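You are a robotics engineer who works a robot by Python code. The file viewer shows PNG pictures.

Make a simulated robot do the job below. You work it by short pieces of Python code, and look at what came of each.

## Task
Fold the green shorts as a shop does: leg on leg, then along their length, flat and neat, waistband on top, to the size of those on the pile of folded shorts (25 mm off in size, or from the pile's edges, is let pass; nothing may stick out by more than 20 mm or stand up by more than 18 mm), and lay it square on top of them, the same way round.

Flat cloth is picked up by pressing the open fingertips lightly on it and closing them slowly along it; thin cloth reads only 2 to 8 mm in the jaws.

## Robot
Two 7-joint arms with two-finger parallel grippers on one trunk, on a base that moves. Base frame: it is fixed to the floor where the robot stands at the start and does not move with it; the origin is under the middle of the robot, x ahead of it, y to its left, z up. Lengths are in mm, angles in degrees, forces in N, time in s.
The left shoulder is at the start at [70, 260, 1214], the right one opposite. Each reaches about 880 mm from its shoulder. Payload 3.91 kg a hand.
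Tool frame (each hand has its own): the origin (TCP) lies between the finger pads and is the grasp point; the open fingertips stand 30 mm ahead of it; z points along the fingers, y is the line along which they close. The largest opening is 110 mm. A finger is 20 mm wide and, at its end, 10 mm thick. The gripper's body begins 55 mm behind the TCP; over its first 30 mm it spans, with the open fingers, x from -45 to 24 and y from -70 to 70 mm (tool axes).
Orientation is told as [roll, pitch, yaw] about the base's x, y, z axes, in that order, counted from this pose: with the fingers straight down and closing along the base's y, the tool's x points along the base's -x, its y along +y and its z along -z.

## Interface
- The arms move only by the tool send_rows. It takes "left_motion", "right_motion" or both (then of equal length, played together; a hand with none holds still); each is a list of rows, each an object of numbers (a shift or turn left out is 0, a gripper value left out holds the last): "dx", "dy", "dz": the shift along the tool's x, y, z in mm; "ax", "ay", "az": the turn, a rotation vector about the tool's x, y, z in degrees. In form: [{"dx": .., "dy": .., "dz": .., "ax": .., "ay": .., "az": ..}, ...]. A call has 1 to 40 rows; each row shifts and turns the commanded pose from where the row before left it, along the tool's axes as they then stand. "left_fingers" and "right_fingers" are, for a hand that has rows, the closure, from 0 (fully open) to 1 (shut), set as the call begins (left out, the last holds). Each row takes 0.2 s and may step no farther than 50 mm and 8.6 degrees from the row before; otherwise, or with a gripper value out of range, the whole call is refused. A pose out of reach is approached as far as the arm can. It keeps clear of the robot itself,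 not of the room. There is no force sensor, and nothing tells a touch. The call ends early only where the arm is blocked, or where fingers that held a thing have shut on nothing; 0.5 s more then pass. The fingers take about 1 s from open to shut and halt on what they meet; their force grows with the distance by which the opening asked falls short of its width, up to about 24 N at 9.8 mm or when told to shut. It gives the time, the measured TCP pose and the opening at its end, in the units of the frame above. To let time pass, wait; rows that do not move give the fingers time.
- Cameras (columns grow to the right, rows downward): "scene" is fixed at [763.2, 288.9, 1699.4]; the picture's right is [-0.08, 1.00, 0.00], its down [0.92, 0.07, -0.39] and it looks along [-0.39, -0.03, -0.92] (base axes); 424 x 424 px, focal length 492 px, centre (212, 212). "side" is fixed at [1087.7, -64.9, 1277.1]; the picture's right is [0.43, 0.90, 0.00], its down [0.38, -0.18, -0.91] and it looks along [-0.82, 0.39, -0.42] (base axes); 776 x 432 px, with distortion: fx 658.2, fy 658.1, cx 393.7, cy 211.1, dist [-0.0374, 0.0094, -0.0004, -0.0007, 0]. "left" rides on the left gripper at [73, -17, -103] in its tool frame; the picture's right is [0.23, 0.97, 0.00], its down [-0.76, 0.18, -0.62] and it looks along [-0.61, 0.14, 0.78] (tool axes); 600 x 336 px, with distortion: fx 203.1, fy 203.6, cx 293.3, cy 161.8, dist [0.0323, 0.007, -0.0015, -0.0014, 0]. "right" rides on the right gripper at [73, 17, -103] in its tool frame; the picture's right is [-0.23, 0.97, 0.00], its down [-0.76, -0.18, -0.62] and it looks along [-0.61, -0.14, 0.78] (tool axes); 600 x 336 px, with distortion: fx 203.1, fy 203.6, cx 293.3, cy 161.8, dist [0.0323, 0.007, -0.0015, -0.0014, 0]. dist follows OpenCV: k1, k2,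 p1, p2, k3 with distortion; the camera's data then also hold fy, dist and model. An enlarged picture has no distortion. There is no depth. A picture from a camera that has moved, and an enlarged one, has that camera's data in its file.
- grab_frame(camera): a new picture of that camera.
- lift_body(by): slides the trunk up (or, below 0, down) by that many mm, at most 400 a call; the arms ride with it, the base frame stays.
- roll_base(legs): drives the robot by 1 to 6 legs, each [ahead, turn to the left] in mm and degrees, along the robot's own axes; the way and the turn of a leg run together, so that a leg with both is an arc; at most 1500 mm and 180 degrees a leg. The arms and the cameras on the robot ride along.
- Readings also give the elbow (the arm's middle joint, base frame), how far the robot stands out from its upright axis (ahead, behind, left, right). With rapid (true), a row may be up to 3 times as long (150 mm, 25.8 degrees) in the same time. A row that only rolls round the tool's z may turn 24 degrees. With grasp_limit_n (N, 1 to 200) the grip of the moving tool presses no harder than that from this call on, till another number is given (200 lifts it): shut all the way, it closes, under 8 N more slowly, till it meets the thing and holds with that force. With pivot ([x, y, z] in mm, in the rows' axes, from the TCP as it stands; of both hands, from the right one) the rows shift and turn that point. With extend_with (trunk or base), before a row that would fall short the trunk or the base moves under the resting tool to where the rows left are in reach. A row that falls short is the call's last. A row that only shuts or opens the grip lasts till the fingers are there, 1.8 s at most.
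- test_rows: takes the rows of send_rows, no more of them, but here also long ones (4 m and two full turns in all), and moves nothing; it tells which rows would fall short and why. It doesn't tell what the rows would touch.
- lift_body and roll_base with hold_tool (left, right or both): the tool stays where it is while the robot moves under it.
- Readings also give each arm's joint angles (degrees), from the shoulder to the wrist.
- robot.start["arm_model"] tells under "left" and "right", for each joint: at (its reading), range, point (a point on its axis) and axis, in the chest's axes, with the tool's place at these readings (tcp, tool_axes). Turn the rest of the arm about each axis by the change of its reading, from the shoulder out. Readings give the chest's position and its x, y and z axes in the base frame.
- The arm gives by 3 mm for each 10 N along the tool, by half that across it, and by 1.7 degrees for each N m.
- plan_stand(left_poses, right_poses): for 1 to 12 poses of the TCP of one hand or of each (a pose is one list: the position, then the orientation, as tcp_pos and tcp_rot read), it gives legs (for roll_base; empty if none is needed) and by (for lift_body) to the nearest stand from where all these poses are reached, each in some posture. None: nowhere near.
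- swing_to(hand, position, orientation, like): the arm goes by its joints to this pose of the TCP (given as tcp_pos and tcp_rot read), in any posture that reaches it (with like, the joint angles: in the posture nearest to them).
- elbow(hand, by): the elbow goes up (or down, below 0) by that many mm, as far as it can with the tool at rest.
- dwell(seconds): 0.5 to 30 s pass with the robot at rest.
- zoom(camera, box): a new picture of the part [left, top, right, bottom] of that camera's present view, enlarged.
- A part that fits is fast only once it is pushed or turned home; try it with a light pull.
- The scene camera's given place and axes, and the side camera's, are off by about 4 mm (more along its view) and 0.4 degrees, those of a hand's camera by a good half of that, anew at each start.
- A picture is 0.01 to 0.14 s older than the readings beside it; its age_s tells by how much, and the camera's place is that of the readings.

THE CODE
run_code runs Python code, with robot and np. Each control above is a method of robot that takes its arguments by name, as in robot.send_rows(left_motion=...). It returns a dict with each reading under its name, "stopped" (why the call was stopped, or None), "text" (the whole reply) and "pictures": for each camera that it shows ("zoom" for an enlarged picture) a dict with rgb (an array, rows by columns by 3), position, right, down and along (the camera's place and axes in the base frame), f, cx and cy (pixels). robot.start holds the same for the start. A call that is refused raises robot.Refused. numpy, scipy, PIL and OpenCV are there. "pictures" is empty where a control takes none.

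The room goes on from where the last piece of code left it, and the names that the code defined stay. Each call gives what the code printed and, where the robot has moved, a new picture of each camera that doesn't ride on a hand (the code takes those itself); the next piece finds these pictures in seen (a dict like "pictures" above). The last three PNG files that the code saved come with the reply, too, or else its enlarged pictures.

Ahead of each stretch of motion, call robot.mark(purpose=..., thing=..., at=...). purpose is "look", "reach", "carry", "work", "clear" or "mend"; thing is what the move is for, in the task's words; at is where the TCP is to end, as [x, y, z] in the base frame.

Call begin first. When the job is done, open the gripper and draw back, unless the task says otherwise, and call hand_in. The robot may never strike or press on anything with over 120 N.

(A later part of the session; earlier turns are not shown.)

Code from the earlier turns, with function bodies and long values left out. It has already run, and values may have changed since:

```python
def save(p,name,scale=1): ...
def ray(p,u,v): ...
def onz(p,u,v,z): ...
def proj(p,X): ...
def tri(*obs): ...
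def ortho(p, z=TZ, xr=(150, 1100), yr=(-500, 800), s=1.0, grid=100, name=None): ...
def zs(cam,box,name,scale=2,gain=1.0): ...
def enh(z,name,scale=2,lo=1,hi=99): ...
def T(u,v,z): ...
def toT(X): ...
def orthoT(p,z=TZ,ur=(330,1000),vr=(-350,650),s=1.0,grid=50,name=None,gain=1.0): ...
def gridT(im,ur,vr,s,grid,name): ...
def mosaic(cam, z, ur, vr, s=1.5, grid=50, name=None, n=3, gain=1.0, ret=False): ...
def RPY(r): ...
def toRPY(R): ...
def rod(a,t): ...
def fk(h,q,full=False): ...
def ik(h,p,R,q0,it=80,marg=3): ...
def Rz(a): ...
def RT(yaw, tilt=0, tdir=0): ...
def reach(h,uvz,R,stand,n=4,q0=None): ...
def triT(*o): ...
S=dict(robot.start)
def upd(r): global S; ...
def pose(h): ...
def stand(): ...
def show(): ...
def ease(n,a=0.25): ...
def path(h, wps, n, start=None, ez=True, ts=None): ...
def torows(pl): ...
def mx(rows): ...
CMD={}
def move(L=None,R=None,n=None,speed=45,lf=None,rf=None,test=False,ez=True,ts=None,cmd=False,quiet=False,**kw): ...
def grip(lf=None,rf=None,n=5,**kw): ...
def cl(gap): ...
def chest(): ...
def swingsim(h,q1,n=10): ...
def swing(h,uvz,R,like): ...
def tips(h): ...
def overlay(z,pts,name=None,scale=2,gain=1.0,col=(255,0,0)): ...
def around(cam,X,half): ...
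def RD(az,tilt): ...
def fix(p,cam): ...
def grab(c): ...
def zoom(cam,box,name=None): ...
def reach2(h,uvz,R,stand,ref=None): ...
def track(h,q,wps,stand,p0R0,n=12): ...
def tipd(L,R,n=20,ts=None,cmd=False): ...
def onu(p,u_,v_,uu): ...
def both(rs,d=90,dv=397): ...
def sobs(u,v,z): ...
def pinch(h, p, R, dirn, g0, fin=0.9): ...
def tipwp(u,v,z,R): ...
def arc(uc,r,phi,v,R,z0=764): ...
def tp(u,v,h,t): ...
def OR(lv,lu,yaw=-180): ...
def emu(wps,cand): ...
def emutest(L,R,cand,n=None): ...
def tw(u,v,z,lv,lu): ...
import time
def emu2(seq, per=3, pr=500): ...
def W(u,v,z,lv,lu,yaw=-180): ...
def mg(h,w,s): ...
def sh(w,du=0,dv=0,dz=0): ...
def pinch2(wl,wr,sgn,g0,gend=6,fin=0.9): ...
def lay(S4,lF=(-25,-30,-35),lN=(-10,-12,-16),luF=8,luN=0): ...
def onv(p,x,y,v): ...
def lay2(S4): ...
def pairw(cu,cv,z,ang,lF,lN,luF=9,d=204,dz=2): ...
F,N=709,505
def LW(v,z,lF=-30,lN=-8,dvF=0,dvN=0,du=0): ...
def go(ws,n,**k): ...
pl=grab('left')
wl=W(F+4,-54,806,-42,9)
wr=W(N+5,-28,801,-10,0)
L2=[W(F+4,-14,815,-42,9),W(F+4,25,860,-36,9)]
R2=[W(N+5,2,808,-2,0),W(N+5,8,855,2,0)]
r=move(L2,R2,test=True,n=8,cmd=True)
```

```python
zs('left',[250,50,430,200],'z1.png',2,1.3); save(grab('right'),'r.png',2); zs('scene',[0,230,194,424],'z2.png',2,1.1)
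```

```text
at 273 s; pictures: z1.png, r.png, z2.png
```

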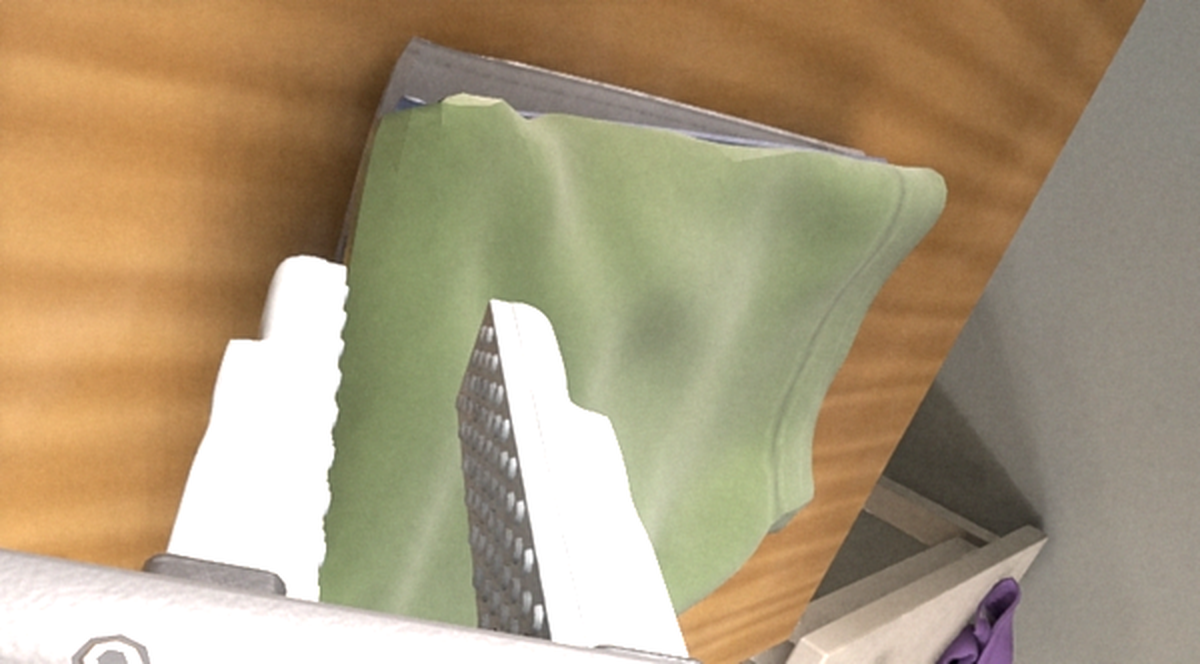

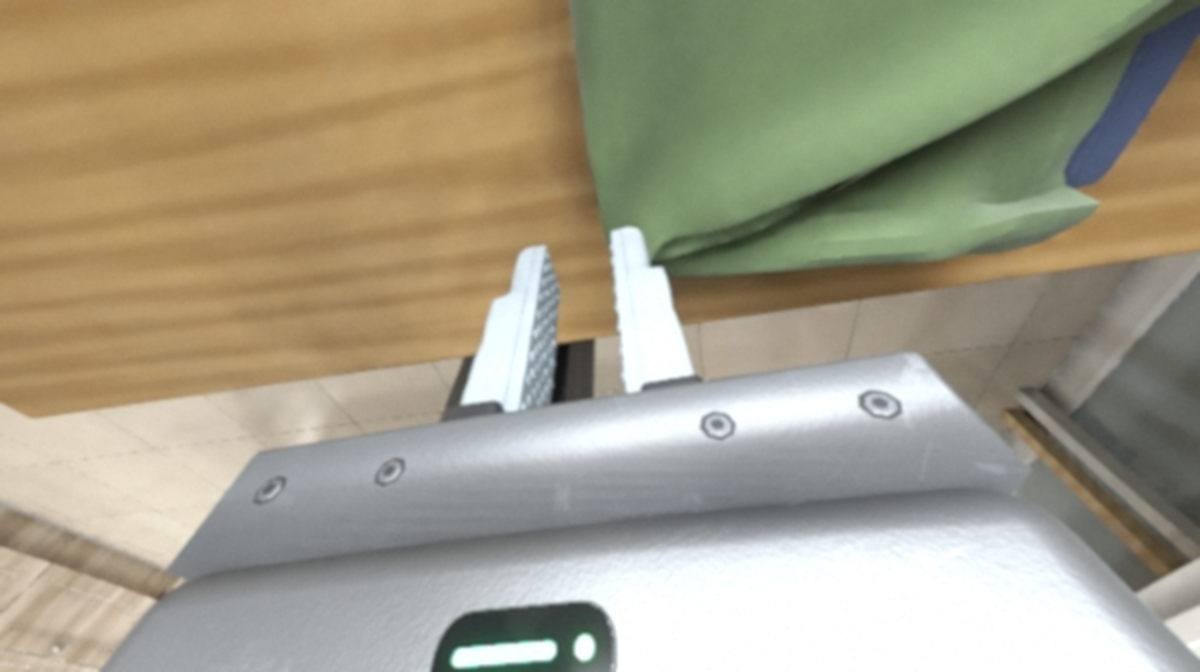

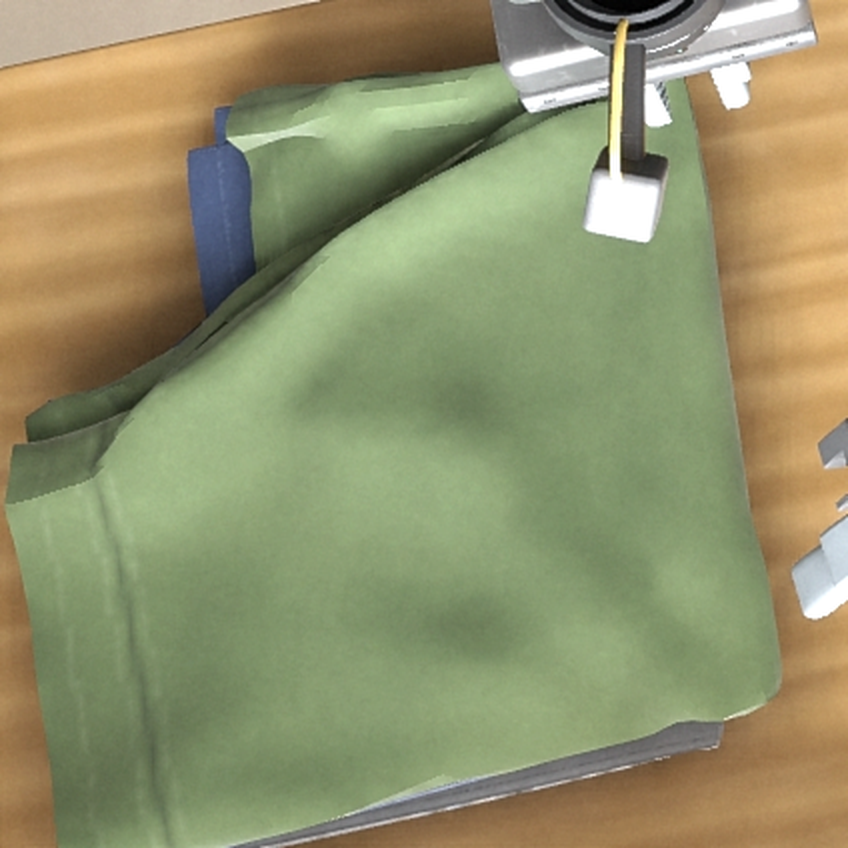

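```python
zl=zoom('left',[250,50,430,200]); zc=zoom('scene',[0,230,194,424]); pr=grab('right'); ps=grab('side'); pl=grab('left'); sc=grab('scene')
print(zl['rgb'].shape,zc['rgb'].shape)
print('band top near',triT((zl,812/2,497/2),(zc,8/2,505/2)))
print('seam near',triT((zl,775/2,512/2),(zc,100/2,473/2)))
print('far dent',triT((zl,735/2,158/2),(zc,442/2,776/2)))
print('crotch',triT((zl,503/2,103/2),(zc,722/2,718/2)))
print('hem corner',triT((pr,1097/2,205/2),(zc,227/2,132/2)))
print('hem corner2',triT((ps,172,396),(zc,227/2,132/2)))
print('blue hem',triT((ps,163.5,426),(zc,189/2,151/2)))
# fold edge: tangent planes from three cameras
def tang(p,x,y,u):
    o,d=ray(p,x,y); o=toT(o); d=toT(d); return [(o+d*(z-o[2])/d[2]).round() for z in (785,795,805,815)]
for nm,p,x,y in [('R',pr,573/2,20/2),('R',pr,596/2,200/2),('L',zl,378/2,125/2),('L',zl,352/2,240/2),('C',zc,708/2,220/2),('C',zc,745/2,470/2),('C',zc,780/2,670/2),('S',ps,345,348),('S',ps,400,394),('S',ps,450,426),('S',ps,321,332)]: print(nm,tang(p,x,y,0))
```

```text
(332, 600, 3) (424, 424, 3)
band top near (array([ 604.5, -293.5,  819.1]), [2.2, 2.2])
seam near (array([ 602.3, -256.6,  820.7]), [0.3, 0.3])
far dent (array([ 743.7, -141. ,  806.5]), [1.3, 1.3])
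crotch (array([748.6, -30.6, 814.5]), [0.7, 0.7])
hem corner (array([ 466.4, -193.8,  815. ]), [1.7, 1.7])
hem corner2 (array([ 464.4, -198.1,  814.6]), [4.7, 4.7])
blue hem (array([ 463.4, -217.7,  787.4]), [1.3, 1.3])
R [array([573.,  -0., 785.]), array([573.,  -1., 795.]), array([574.,  -1., 805.]), array([574.,  -2., 815.])]
R [array([500.,   6., 785.]), array([504.,   5., 795.]), array([509.,   4., 805.]), array([513.,   3., 815.])]
L [array([735., -22., 785.]), array([737., -14., 795.]), array([739.,  -6., 805.]), array([740.,   2., 815.])]
L [array([707., -21., 785.]), array([711., -13., 795.]), array([714.,  -5., 805.]), array([717.,   3., 815.])]
C [array([544.,  -0., 785.]), array([547.,  -0., 795.]), array([550.,   0., 805.]), array([553.,   1., 815.])]
C [array([653.,  -5., 785.]), array([655.,  -5., 795.]), array([657.,  -4., 805.]), array([659.,  -4., 815.])]
C [array([734.,  -7., 785.]), array([735.,  -6., 795.]), array([736.,  -6., 805.]), array([737.,  -5., 815.])]
S [array([487.,  10., 785.]), array([498.,   1., 795.]), array([508.,  -7., 805.]), array([519., -15., 815.])]
S [array([595.,   1., 785.]), array([603.,  -7., 795.]), array([612., -15., 805.]), array([620., -23., 815.])]
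S [array([667.,   5., 785.]), array([674.,  -3., 795.]), array([681., -11., 805.]), array([688., -19., 815.])]
S [array([440.,   9., 785.]), array([452.,   0., 795.]), array([463.,  -8., 805.]), array([475., -16., 815.])]
at 273 s; pictures: 628_zoom.png, 629_zoom.png
```

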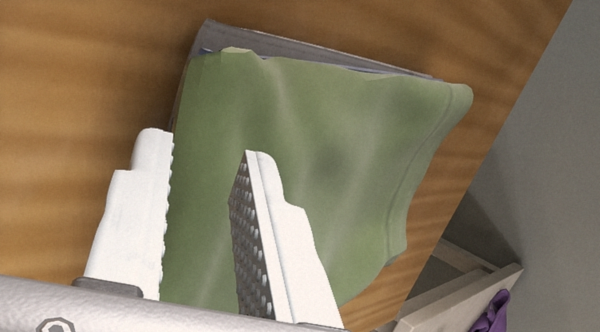

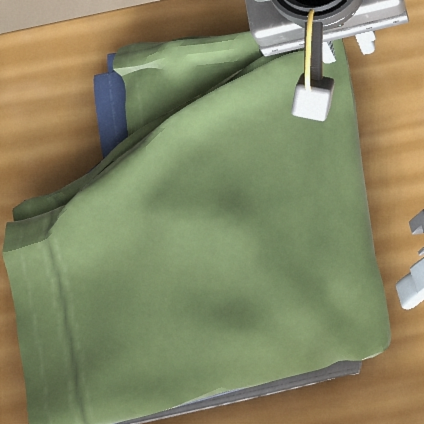

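```python
uB,uH=655,588
def adseq(s,lu=8,luR=5):
    park=W(450,-300,900,10,0)
    return [(s,W(uB,-150,870,-10,lu),W(450,-200,890,5,0)),
            (s,W(uB,-281,830,6,lu),park),
            (s,W(uB,-281,792,6,lu),park),
            (s,W(uB,-140,920,0,lu),park),
            (s,W(uB,0,1035,0,lu),W(520,-230,860,10,0)),
            (s,W(uB,0,1035,0,lu),W(uH,-168,790,5,luR)),
            (s,W(uB,0,1035,0,lu),W(uH,-138,790,5,luR)),
            (s,W(uB,0,1035,0,lu),W(uH,-175,797,25,luR)),
            (s,W(uB,0,1035,0,lu),W(uH,-240,800,30,luR)),
            (s,W(uB,-130,925,5,lu),park),
            (s,W(uB,-262,800,20,lu),park),
            (s,W(uB,-300,803,20,lu),park)]
for s in [(206,145,-48,1230),(206,145,-53,1190),(225,100,-45,1230),(225,60,-40,1230),(225,60,-45,1230)]:
    seq=adseq(s); print(s); emu2(seq,per=3,pr=560)
    print([mg('left',seq[i][1],s) for i in (2,4,10,11)],[mg('right',seq[i][2],s) for i in (2,6,8)])
```

```text
(206, 145, -48, 1230)
left hand would fall short: row 33, 34, 35, 36 (row 33: joint 2, 3 at its end (1 is at the shoulder); short by 31.0 mm and 4.0 degrees; the last pose is in reach with the trunk moved by -200.0 mm; with extend_with the robot looks for a place from which the rows are in reach)
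[(4, -19, -70), (7, 31, -75), None, None] [(23, 18, -61), (12, -11, -66), (21, -2, -58)]
(206, 145, -53, 1190)
left hand would fall short: row 33, 34, 35, 36 (row 33: the arm would meet the other arm; short by 21.0 mm and 3.0 degrees; another posture of the arm reaches the last pose; with extend_with the robot looks for a place from which the rows are in reach)
[(13, -6, -71), (3, 38, -77), None, None] [(24, 11, -60), (6, -17, -67), (14, -9, -51)]
(225, 100, -45, 1230)
left hand would fall short: row 33, 34, 35, 36 (row 33: the arm would meet the other arm; short by 21.0 mm and 3.0 degrees; no clear posture reaches the last pose from here; it does with the tool turned by [-10.0, -27.0, -10.0] degrees about the base axes; with extend_with the robot looks for a place from which the rows are in reach)
[(11, -12, -73), (1, 18, -42), None, None] [(23, 22, -61), (14, -9, -67), (30, 7, -54)]
(225, 60, -40, 1230)
left hand would fall short: row 33, 34, 35, 36 (row 33: the arm would meet the other arm; short by 20.0 mm and 2.0 degrees; no clear posture reaches the last pose from here; it does with the base 300.0 mm ahead and 0.0 to the left and the trunk moved by -300.0; it does with the tool turned by [-14.0, -5.0, -2.0] degrees about the base axes; with extend_with the robot looks for a place from which the rows are in reach)
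[(11, -12, -73), None, None, None] [(23, 24, -61), (15, -8, -68), (36, 13, -47)]
(225, 60, -45, 1230)
left hand would fall short: row 14, 15, 16, 17, 18, 19, 20, 21, 22, 23, 24, 25, 26, 27, 28, 33, 34, 35, 36 (row 14: joint 3, 4 at its end (1 is at the shoulder); short by 8.0 mm and 0.0 degrees; the last pose is in reach with the trunk moved by -100.0 mm; with extend_with the robot looks for a place from which the rows are in reach)
[(13, -5, -71), None, (6, -17, -76), None] [(24, 18, -60), (10, -13, -68), (29, 6, -54)]
at 273 s; pictures: scene, side
```

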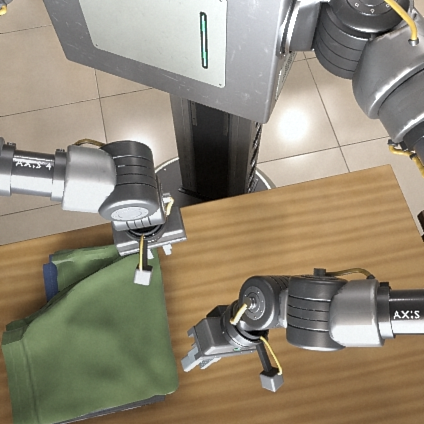

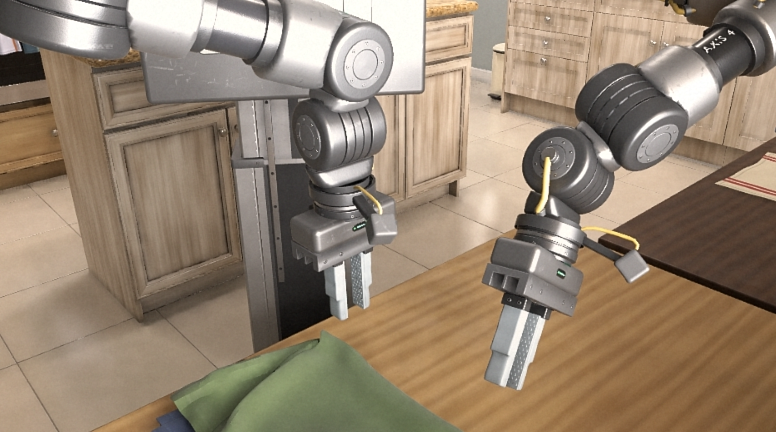

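```python
def adseq(s,lu=6,luR=5):
    park=W(420,-320,900,10,0)
    return [(s,W(uB,-180,870,-10,lu),W(440,-200,890,5,0)),
            (s,W(uB,-281,830,8,lu),park),
            (s,W(uB,-281,792,8,lu),park),
            (s,W(uB,-140,920,8,lu),park),
            (s,W(uB,0,1035,10,0),W(520,-230,860,10,0)),
            (s,W(uB,0,1035,10,0),W(uH,-168,790,5,luR)),
            (s,W(uB,0,1035,10,0),W(uH,-138,790,5,luR)),
            (s,W(uB,0,1035,10,0),W(uH,-175,797,25,luR)),
            (s,W(uB,0,1035,10,0),W(uH,-240,800,30,luR)),
            (s,W(uB,-130,925,8,lu),park),
            (s,W(uB,-262,800,12,lu),park),
            (s,W(uB,-305,800,5,lu),park)]
for s in [(206.6,145.4,-51,1230),(206.6,145.4,-54,1230),(222,126,-52,1230)]:
    seq=adseq(s); print(s); emu2(seq,per=3,pr=560)
    print([mg('left',seq[i][1],s) for i in (2,4,10,11)],[mg('right',seq[i][2],s) for i in (2,6,8)])
```

```text
(206.6, 145.4, -51, 1230)
every row is in reach
[(8, -15, -71), (11, 33, -73), (8, -15, -74), (6, -17, -65)] [(23, 19, -61), (9, -14, -67), (15, -8, -55)]
(206.6, 145.4, -54, 1230)
every row is in reach
[(14, -8, -70), (10, 37, -74), (12, -8, -72), (13, -10, -70)] [(24, 14, -60), (5, -18, -67), (9, -14, -48)]
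(222, 126, -52, 1230)
every row is in reach
[(13, -7, -71), (9, 35, -74), (11, -8, -73), (14, -9, -70)] [(23, 19, -61), (8, -15, -67), (18, -5, -53)]
at 273 s; pictures: scene, side
```

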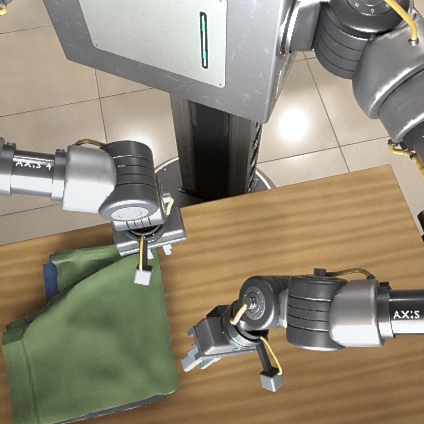

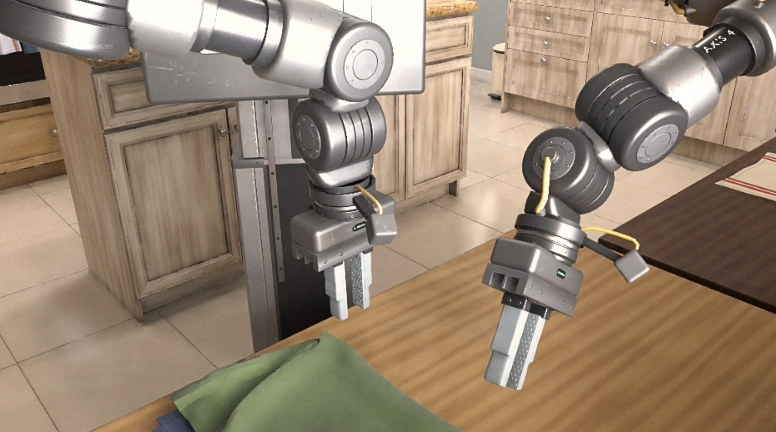

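```python
robot.mark(purpose='mend',thing='length of the folded green shorts: waistband',at=list(T(uB,-285,822)))
upd(robot.roll_base(legs=[[0,-17.5]])); time.sleep(0.6); pA=grab('left'); upd(robot.dwell(seconds=0.5)); show()
pA=grab('left'); pAr=grab('right')
park=W(420,-320,900,10,0)
L=[W(uB,-200,868,-12,6),W(uB,-281,835,8,4)]; R=[W(435,-200,885,5,0),park]
r=move(L,R,test=True)
if 'every row' in r['text']:
    move(L,R,lf=cl(46),rf=cl(66))
    save(grab('left'),'l.png',2); save(grab('right'),'r.png',2); save(pA,'lA.png',2)
```

```text
t 275.5 stopped None stand [ 205.6  147.9  -52.2 1234.2]
left T [ 655.4 -103.6  885.3] z [ -2. -60. -80.] x [ 97. -21.  13.] gap 21.6 q [84.0, 50.1, -116.5, 126.1, -27.6, -36.0, 0.9] elb [ 830.  209. 1193.]
right T [452.  -77.6 884.8] z [   0.    3. -100.] x [ 96. -29.  -1.] gap 21.8 q [91.0, -13.1, -109.5, 108.9, -69.1, -4.8, -4.5] elb [ 354. -285. 1230.]
7 [42.8  8.3] every row is in reach
rows 7
t 278.3 stopped None stand [ 205.6  147.9  -52.3 1235.2]
left T [ 653.  -285.4  864.3] z [  7.  14. -99.] x [100.  -1.   6.] gap 45.5 q [89.8, -9.4, -130.1, 45.5, -68.7, 26.2, 20.2] elb [ 613.  -94. 1214.]
right T [ 419.3 -325.8  929.6] z [  0.  17. -99.] x [100.   0.   0.] gap 66.1 q [98.4, 17.4, -113.8, 96.0, -63.6, 14.6, -63.7] elb [ 199. -412. 1277.]
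at 278 s; pictures: scene, side, l.png, r.png, lA.png
```

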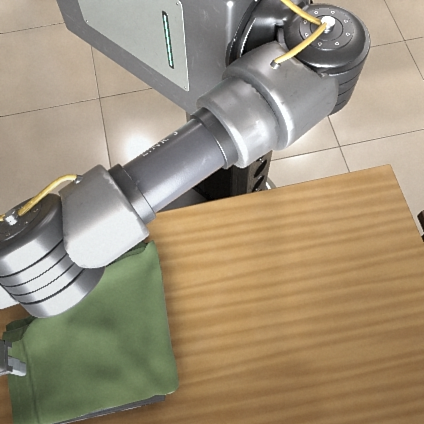

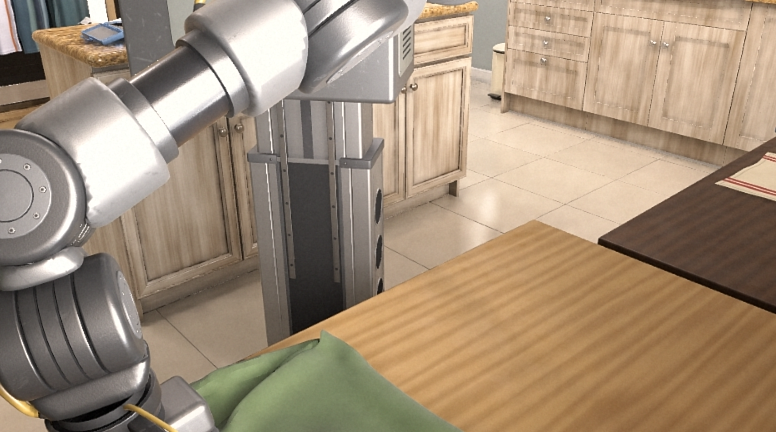

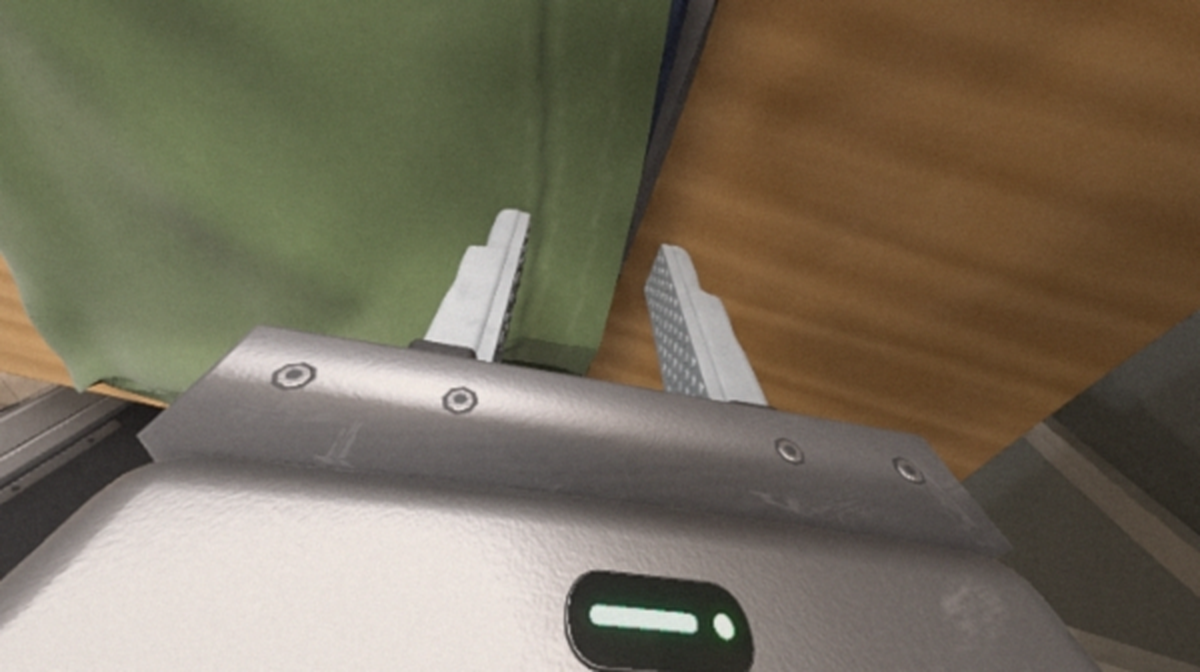

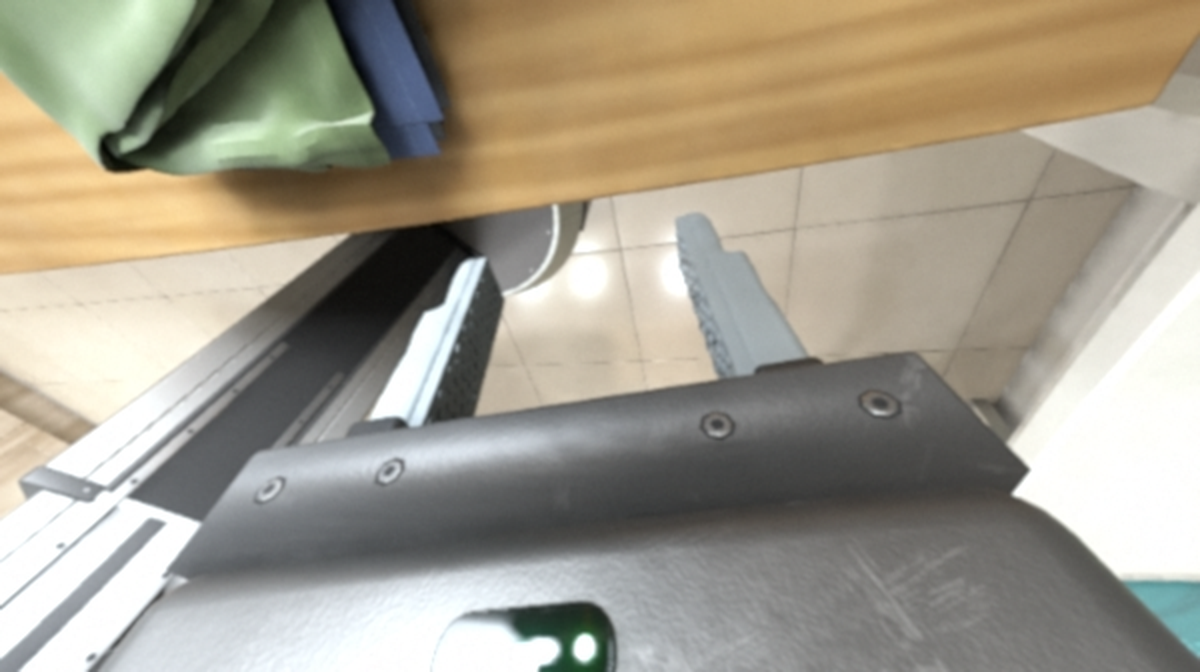

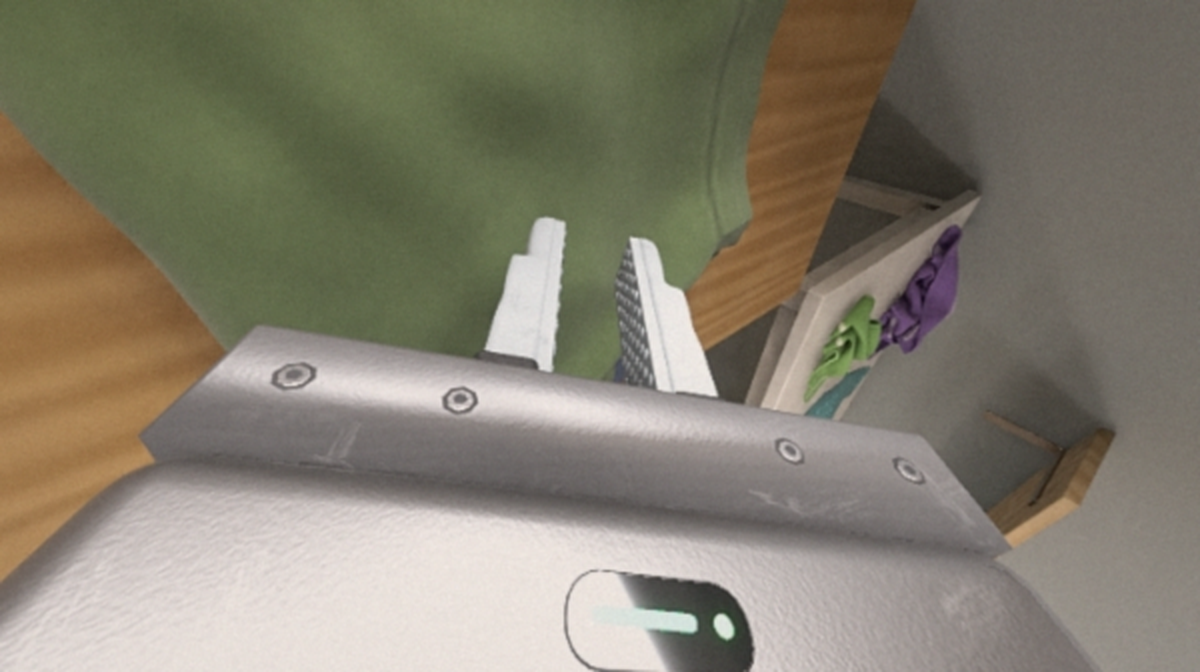

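```python
pl2=grab('left'); pr2=grab('right')
for nm,x,y,z in [('green',670,10,800),('green',645,150,796),('green',625,255,798),('green',600,345,815),('blue',686,10,785),('blue',660,115,785),('grey',715,10,772),('grey',655,180,772),('seam',545,150,796)]: print(nm,toT(onz(pl2,x/2,y/2,z)).round())
print('blue hem',triT((pr2,441/2,121/2),(zc,189/2,151/2)))
print('blue hem low',triT((pr2,438/2,154/2),(zc,216/2,107/2)))
print('green hem tab',triT((pr2,374/2,116/2),(zc,227/2,132/2)))
print('band top near',triT((pl2,599/2,346/2),(zc,8/2,505/2),(zl,812/2,497/2),(pA,752/2,215/2)))
zs('right',[20,0,260,100],'z1.png',2,1.1); zs('left',[240,0,400,200],'z2.png',2,1.3)
```

```text
green [ 731. -288.  800.]
green [ 689. -293.  796.]
green [ 645. -298.  798.]
green [ 605. -298.  815.]
blue [ 734. -294.  785.]
blue [ 701. -296.  785.]
grey [ 737. -305.  772.]
grey [ 674. -303.  772.]
seam [ 679. -254.  796.]
blue hem (array([ 457. , -220. ,  780.9]), [2.9, 2.9])
blue hem low (array([ 438.8, -207.1,  778.6]), [2.2, 2.2])
green hem tab (array([ 466.1, -196.5,  806.9]), [1.0, 1.0])
band top near (array([ 604.2, -296. ,  817.9]), [2.1, 2.3, 2.9, 1.2])
at 278 s; pictures: z1.png, z2.png
```

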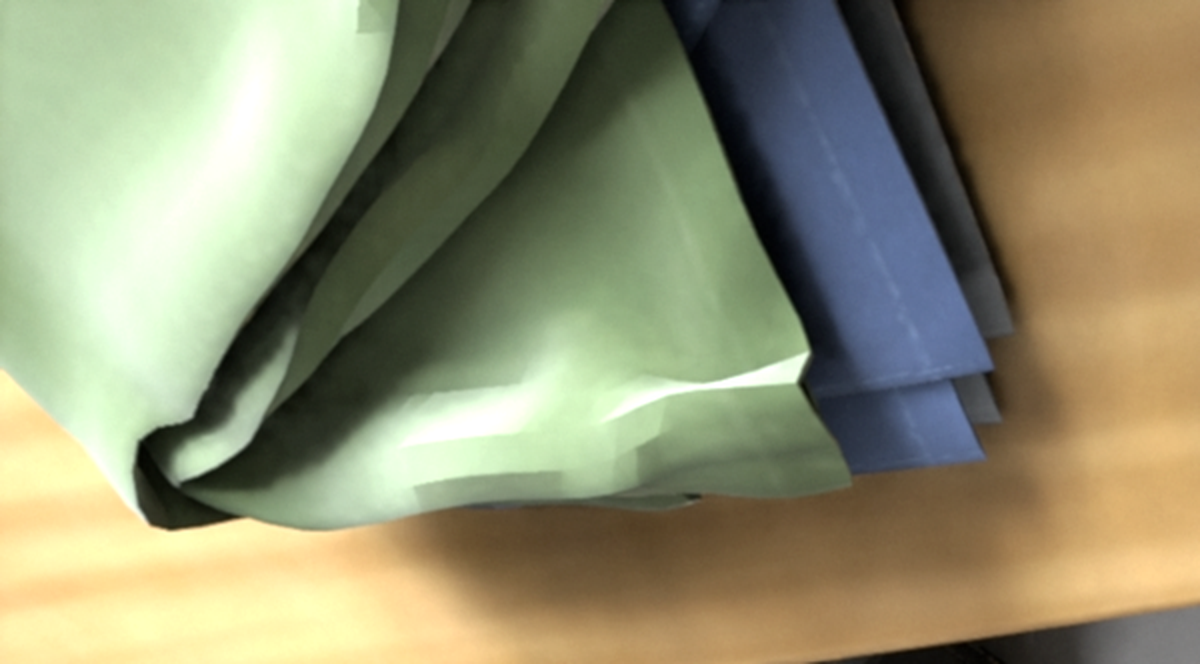

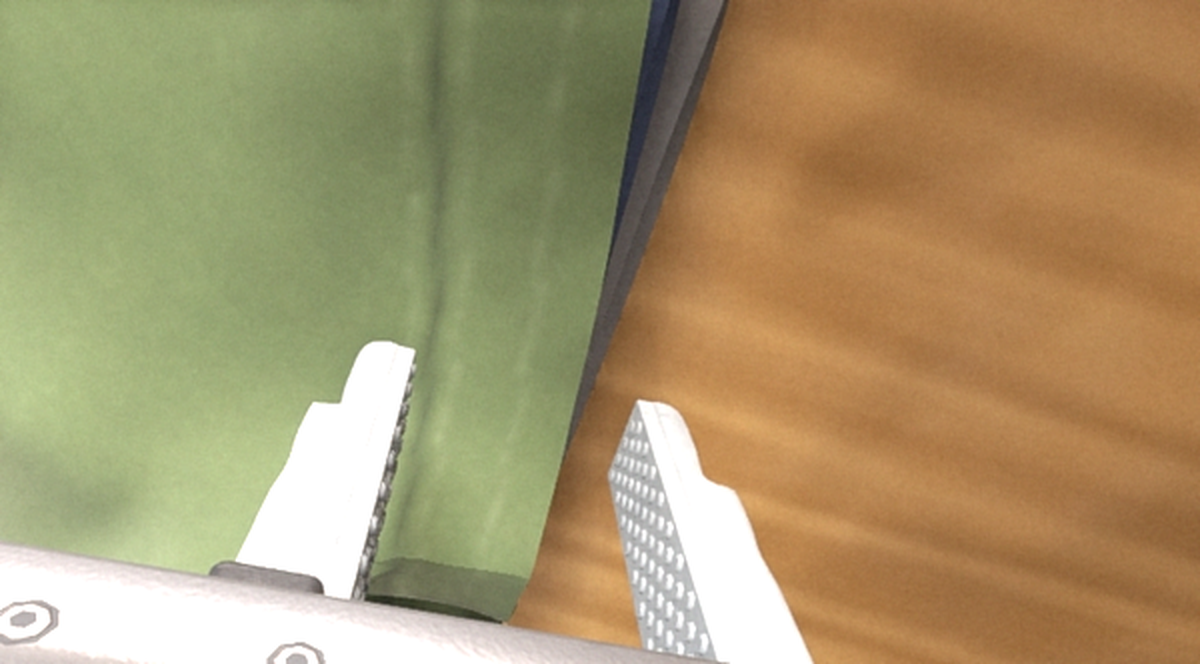

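```python
wl=W(uB,-279.5,788.5,8,4)
move([wl],n=5,cmd=True)
print(toT(pose('left')[0]-CMD['left'][0]).round(1),[toT(t).round(1) for t in tips('left')])
zs('left',[230,60,390,190],'z2.png',2,1.3)
```

```text
rows 5
t 279.7 stopped None stand [ 205.6  147.9  -52.3 1235.4]
left T [ 652.7 -284.   824. ] z [  7.  14. -99.] x [100.  -1.   7.] gap 45.7 q [84.3, -12.1, -134.4, 37.6, -66.1, 28.1, 18.2] elb [ 595.  -98. 1177.]
right T [ 418.2 -325.1  929.3] z [  0.  17. -99.] x [100.   0.   0.] gap 66.1 q [98.3, 17.5, -113.8, 96.0, -63.6, 14.5, -63.7] elb [ 199. -412. 1276.]
OFF left [-0.2 -0.4  5.9]
[-0.2 -0.4  5.9] [array([ 644.8, -257. ,  797. ]), array([ 664.7, -257.2,  798.3]), array([ 644.8, -302.3,  790.5]), array([ 664.7, -302.5,  791.8])]
at 280 s; pictures: scene, side, z2.png
```

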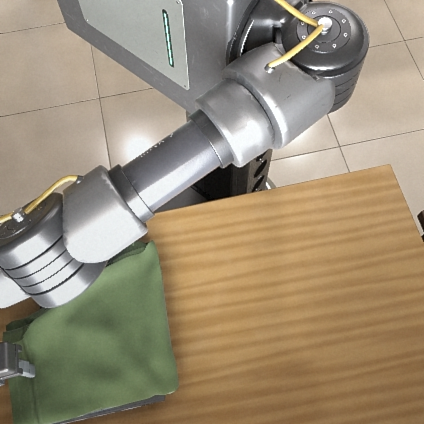

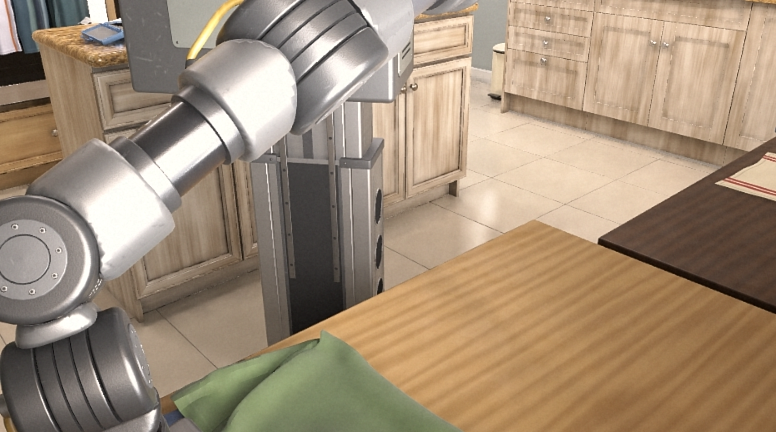

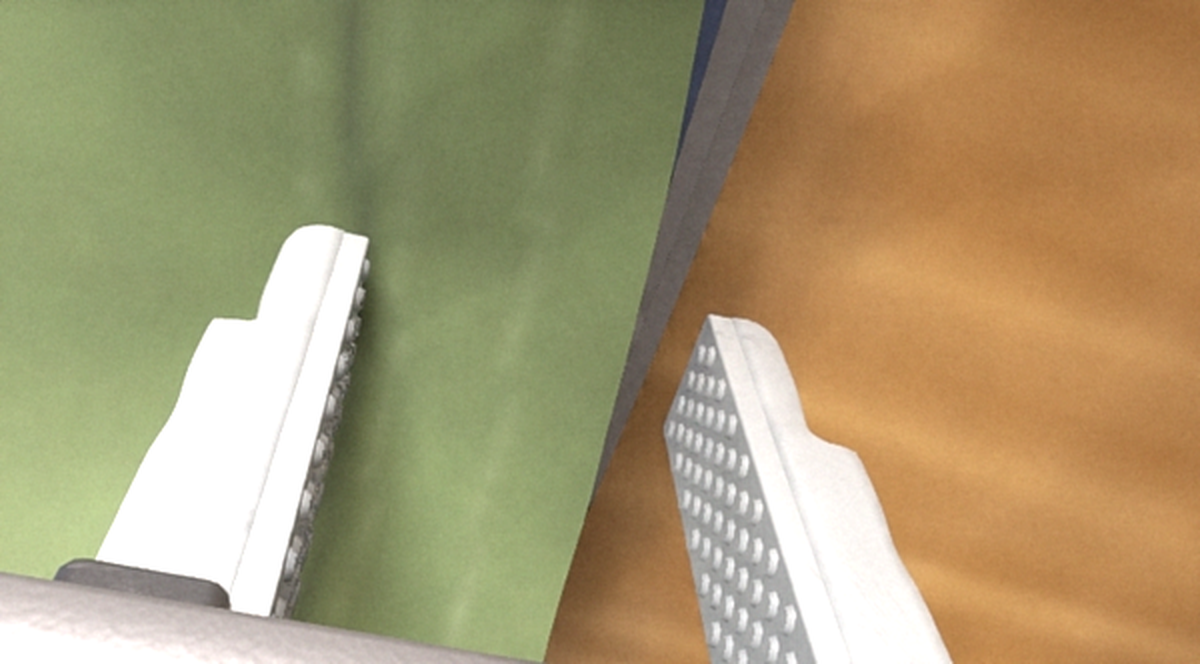

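```python
w=sh(wl,0,0,3.2)
move([sh(w,0,9.5,0.6)],n=2,cmd=True,quiet=True,lf=cl(25)); print(S['left_finger_gap'],toT(pose('left')[0]-CMD['left'][0]).round(1))
move([sh(w,0,18.5,1.8)],n=2,cmd=True,lf=1)
zs('left',[230,60,390,190],'z2.png',2,1.3); save(grab('left'),'l.png',2)
```

```text
25.6 [-0.4 -1.2  4. ]
rows 2
t 281.8 stopped None stand [ 205.5  147.9  -52.3 1235. ]
left T [ 651.5 -267.6  827.6] z [  7.  14. -99.] x [100.  -1.   7.] gap 11.5 q [85.5, -6.4, -125.6, 47.9, -69.0, 18.3, 19.9] elb [ 628.  -84. 1188.]
right T [ 418.2 -325.5  929.3] z [  0.  17. -99.] x [100.   0.   0.] gap 66.1 q [98.3, 17.5, -113.8, 96.1, -63.6, 14.5, -63.7] elb [ 199. -412. 1276.]
OFF left [-1.4 -2.4  4.5]
at 282 s; pictures: scene, side, z2.png, l.png
```

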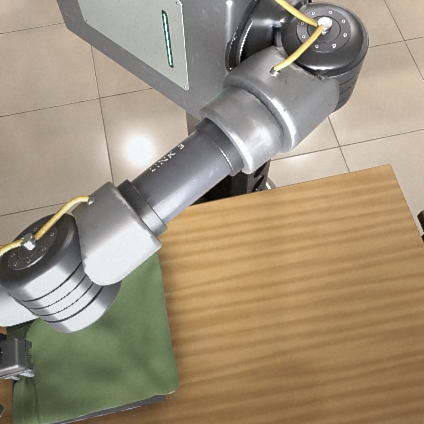

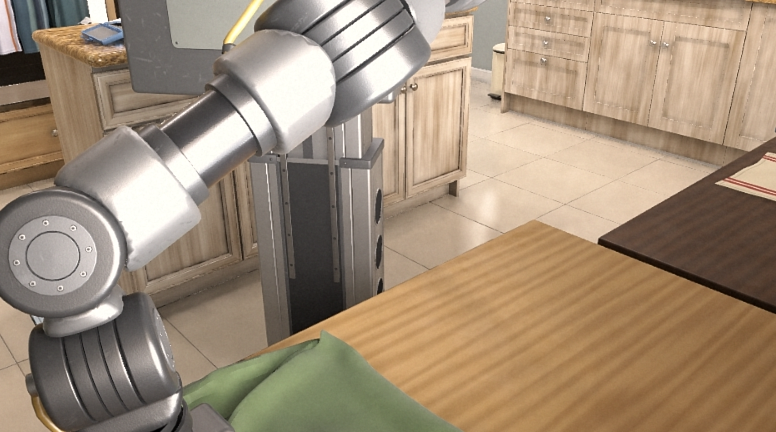

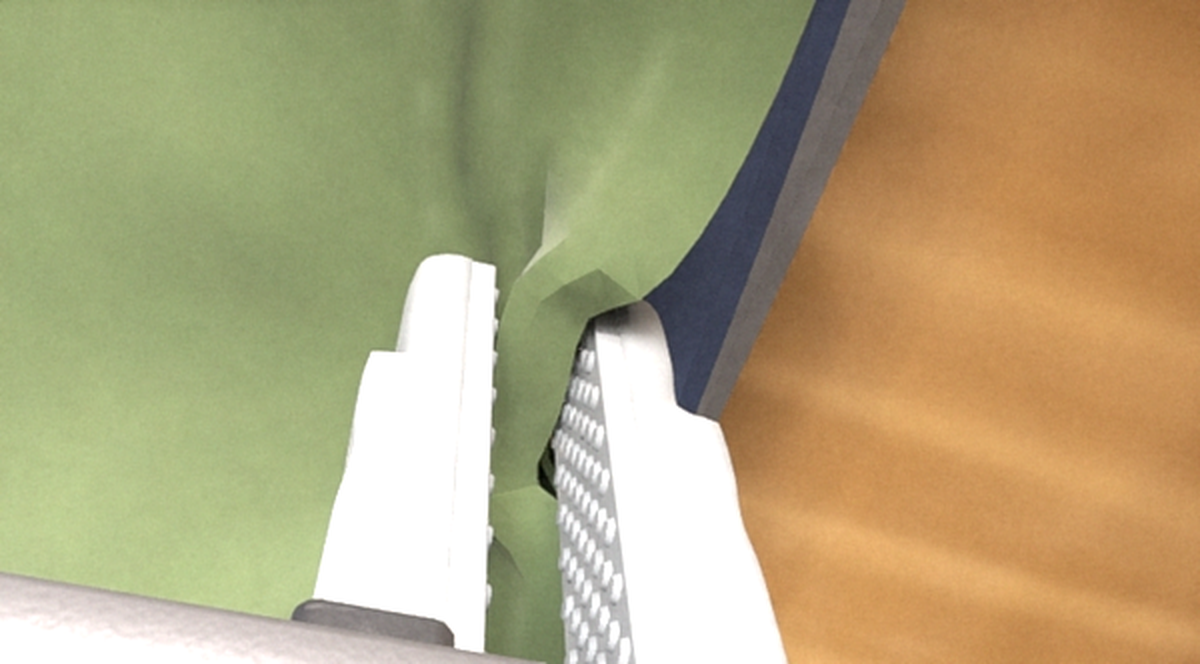

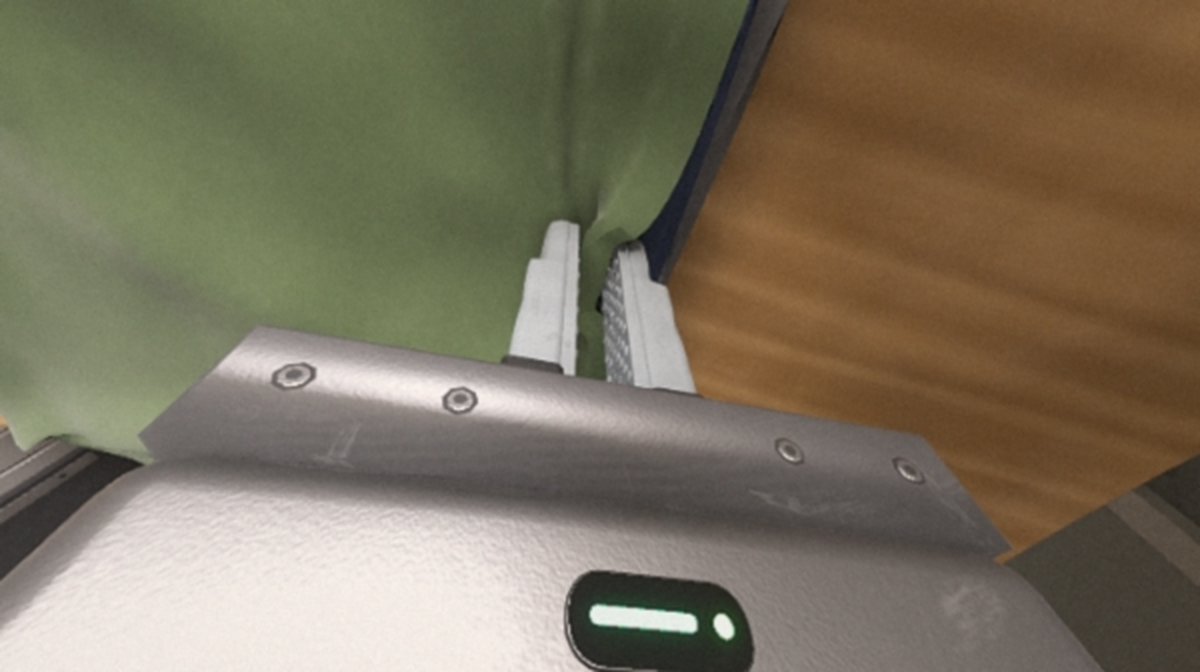

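```python
robot.mark(purpose='mend',thing='lift the waist part off the legs',at=list(T(uB,-5,1065)))
move([W(uB,-245,828,8,4),W(uB,-170,900,8,4)],n=7,cmd=True)
save(grab('left'),'l.png',2); save(grab('right'),'r.png',2); zs('scene',[0,230,194,424],'z2.png',2,1.1)
```

```text
rows 7
t 283.6 stopped None stand [ 205.6  147.9  -52.3 1234. ]
left T [ 652.  -173.3  930.2] z [  7.  14. -99.] x [100.  -1.   7.] gap 11.2 q [102.0, 11.4, -120.7, 92.0, -70.1, 13.2, 40.3] elb [ 721.  -14. 1297.]
right T [ 418.8 -325.6  929.2] z [  0.  17. -99.] x [100.   0.   0.] gap 66.1 q [98.5, 17.5, -113.7, 96.1, -63.7, 14.6, -63.7] elb [ 199. -412. 1276.]
at 284 s; pictures: scene, side, l.png, r.png, z2.png
```

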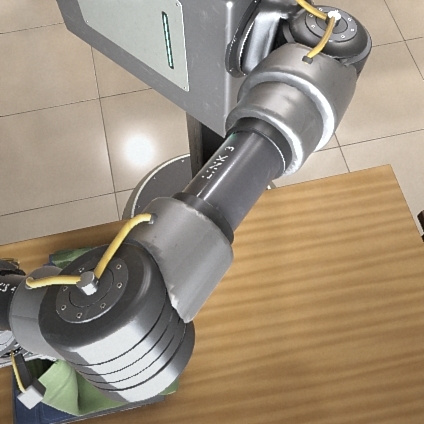

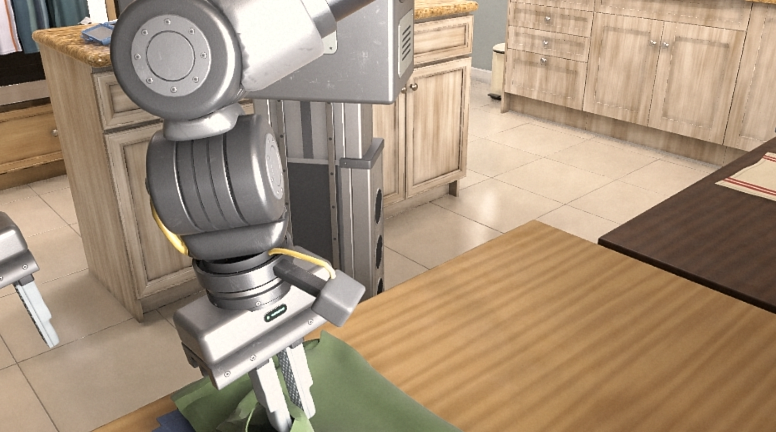

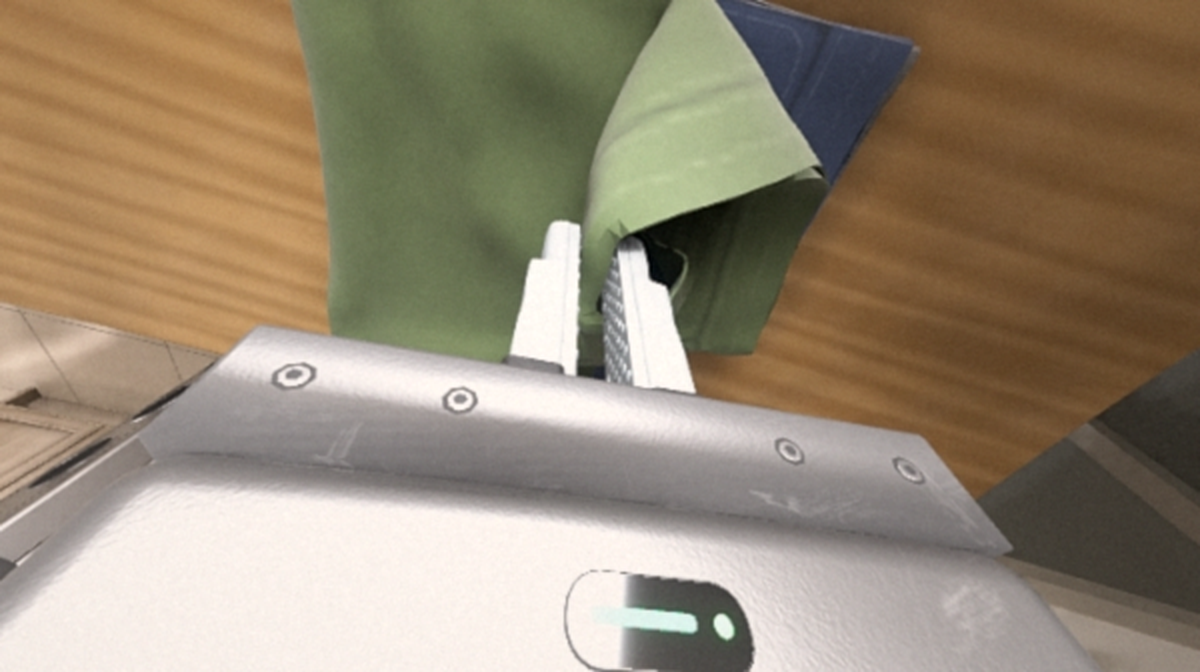

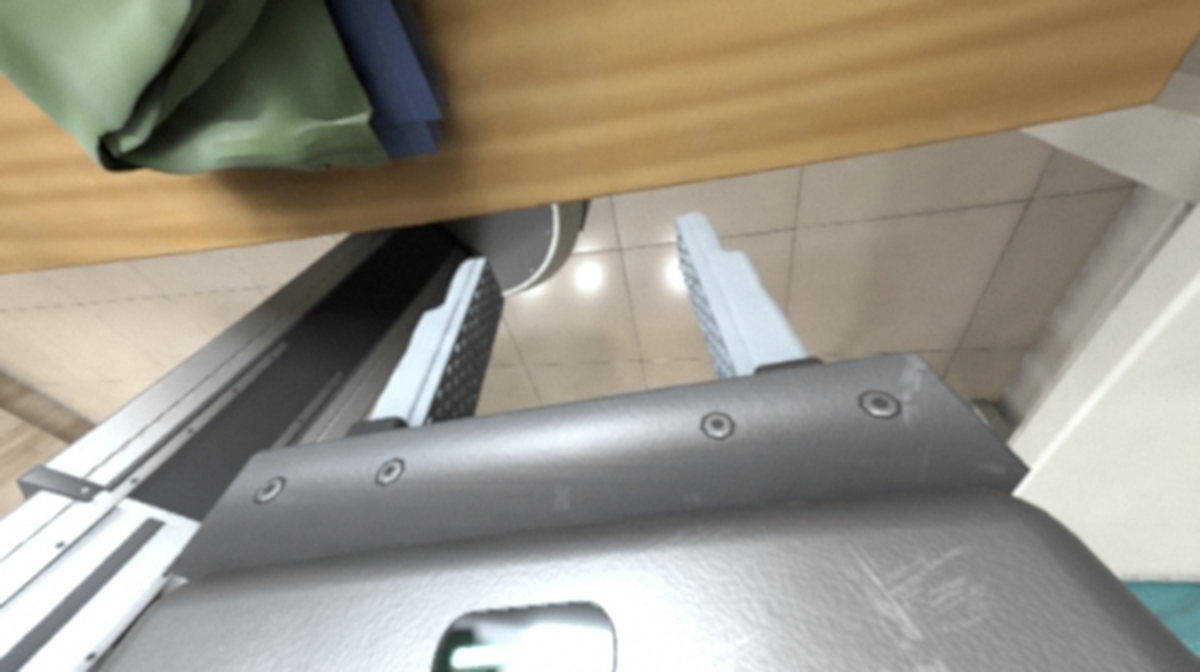

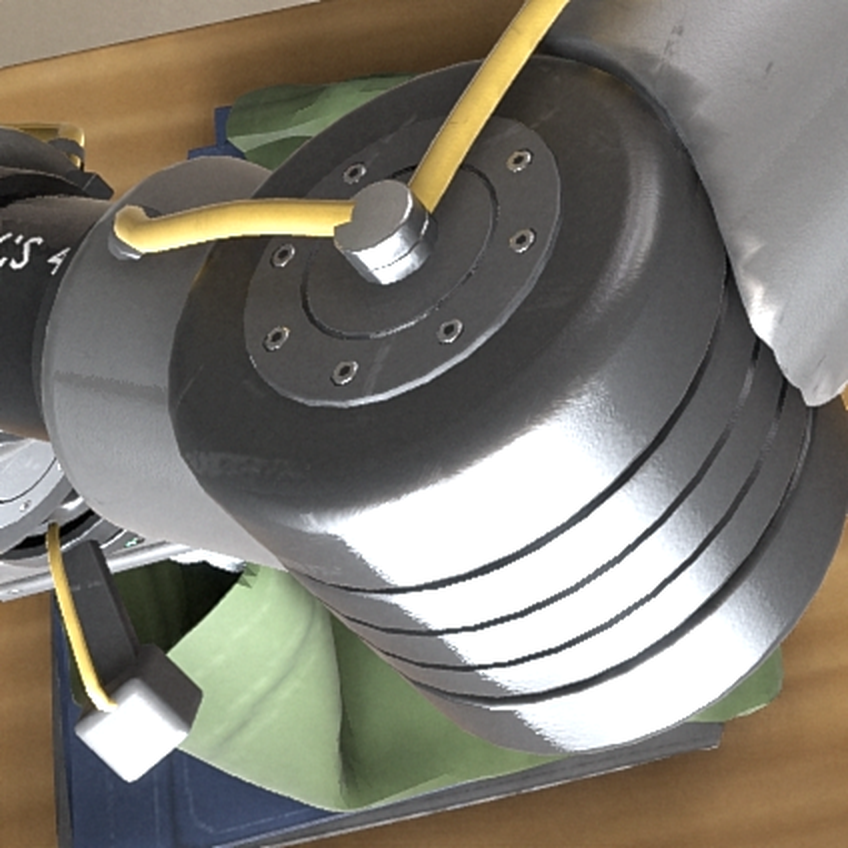

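```python
zs('left',[270,0,470,190],'z1.png',2,1.3); zs('side',[150,340,400,432],'z2.png',1,1.4)
pl=grab('left'); sc=grab('scene')
for nm,x,y,z in [('low near',752,352,797),('low mid',800,240,797),('far corner',822,172,830),('blue corner',913,45,790)]: print(nm,toT(onz(pl,x/2,y/2,z)).round())
```

```text
low near [ 571. -296.  797.]
low mid [ 653. -286.  797.]
far corner [ 693. -264.  830.]
blue corner [ 746. -290.  790.]
at 284 s; pictures: z1.png, z2.png
```

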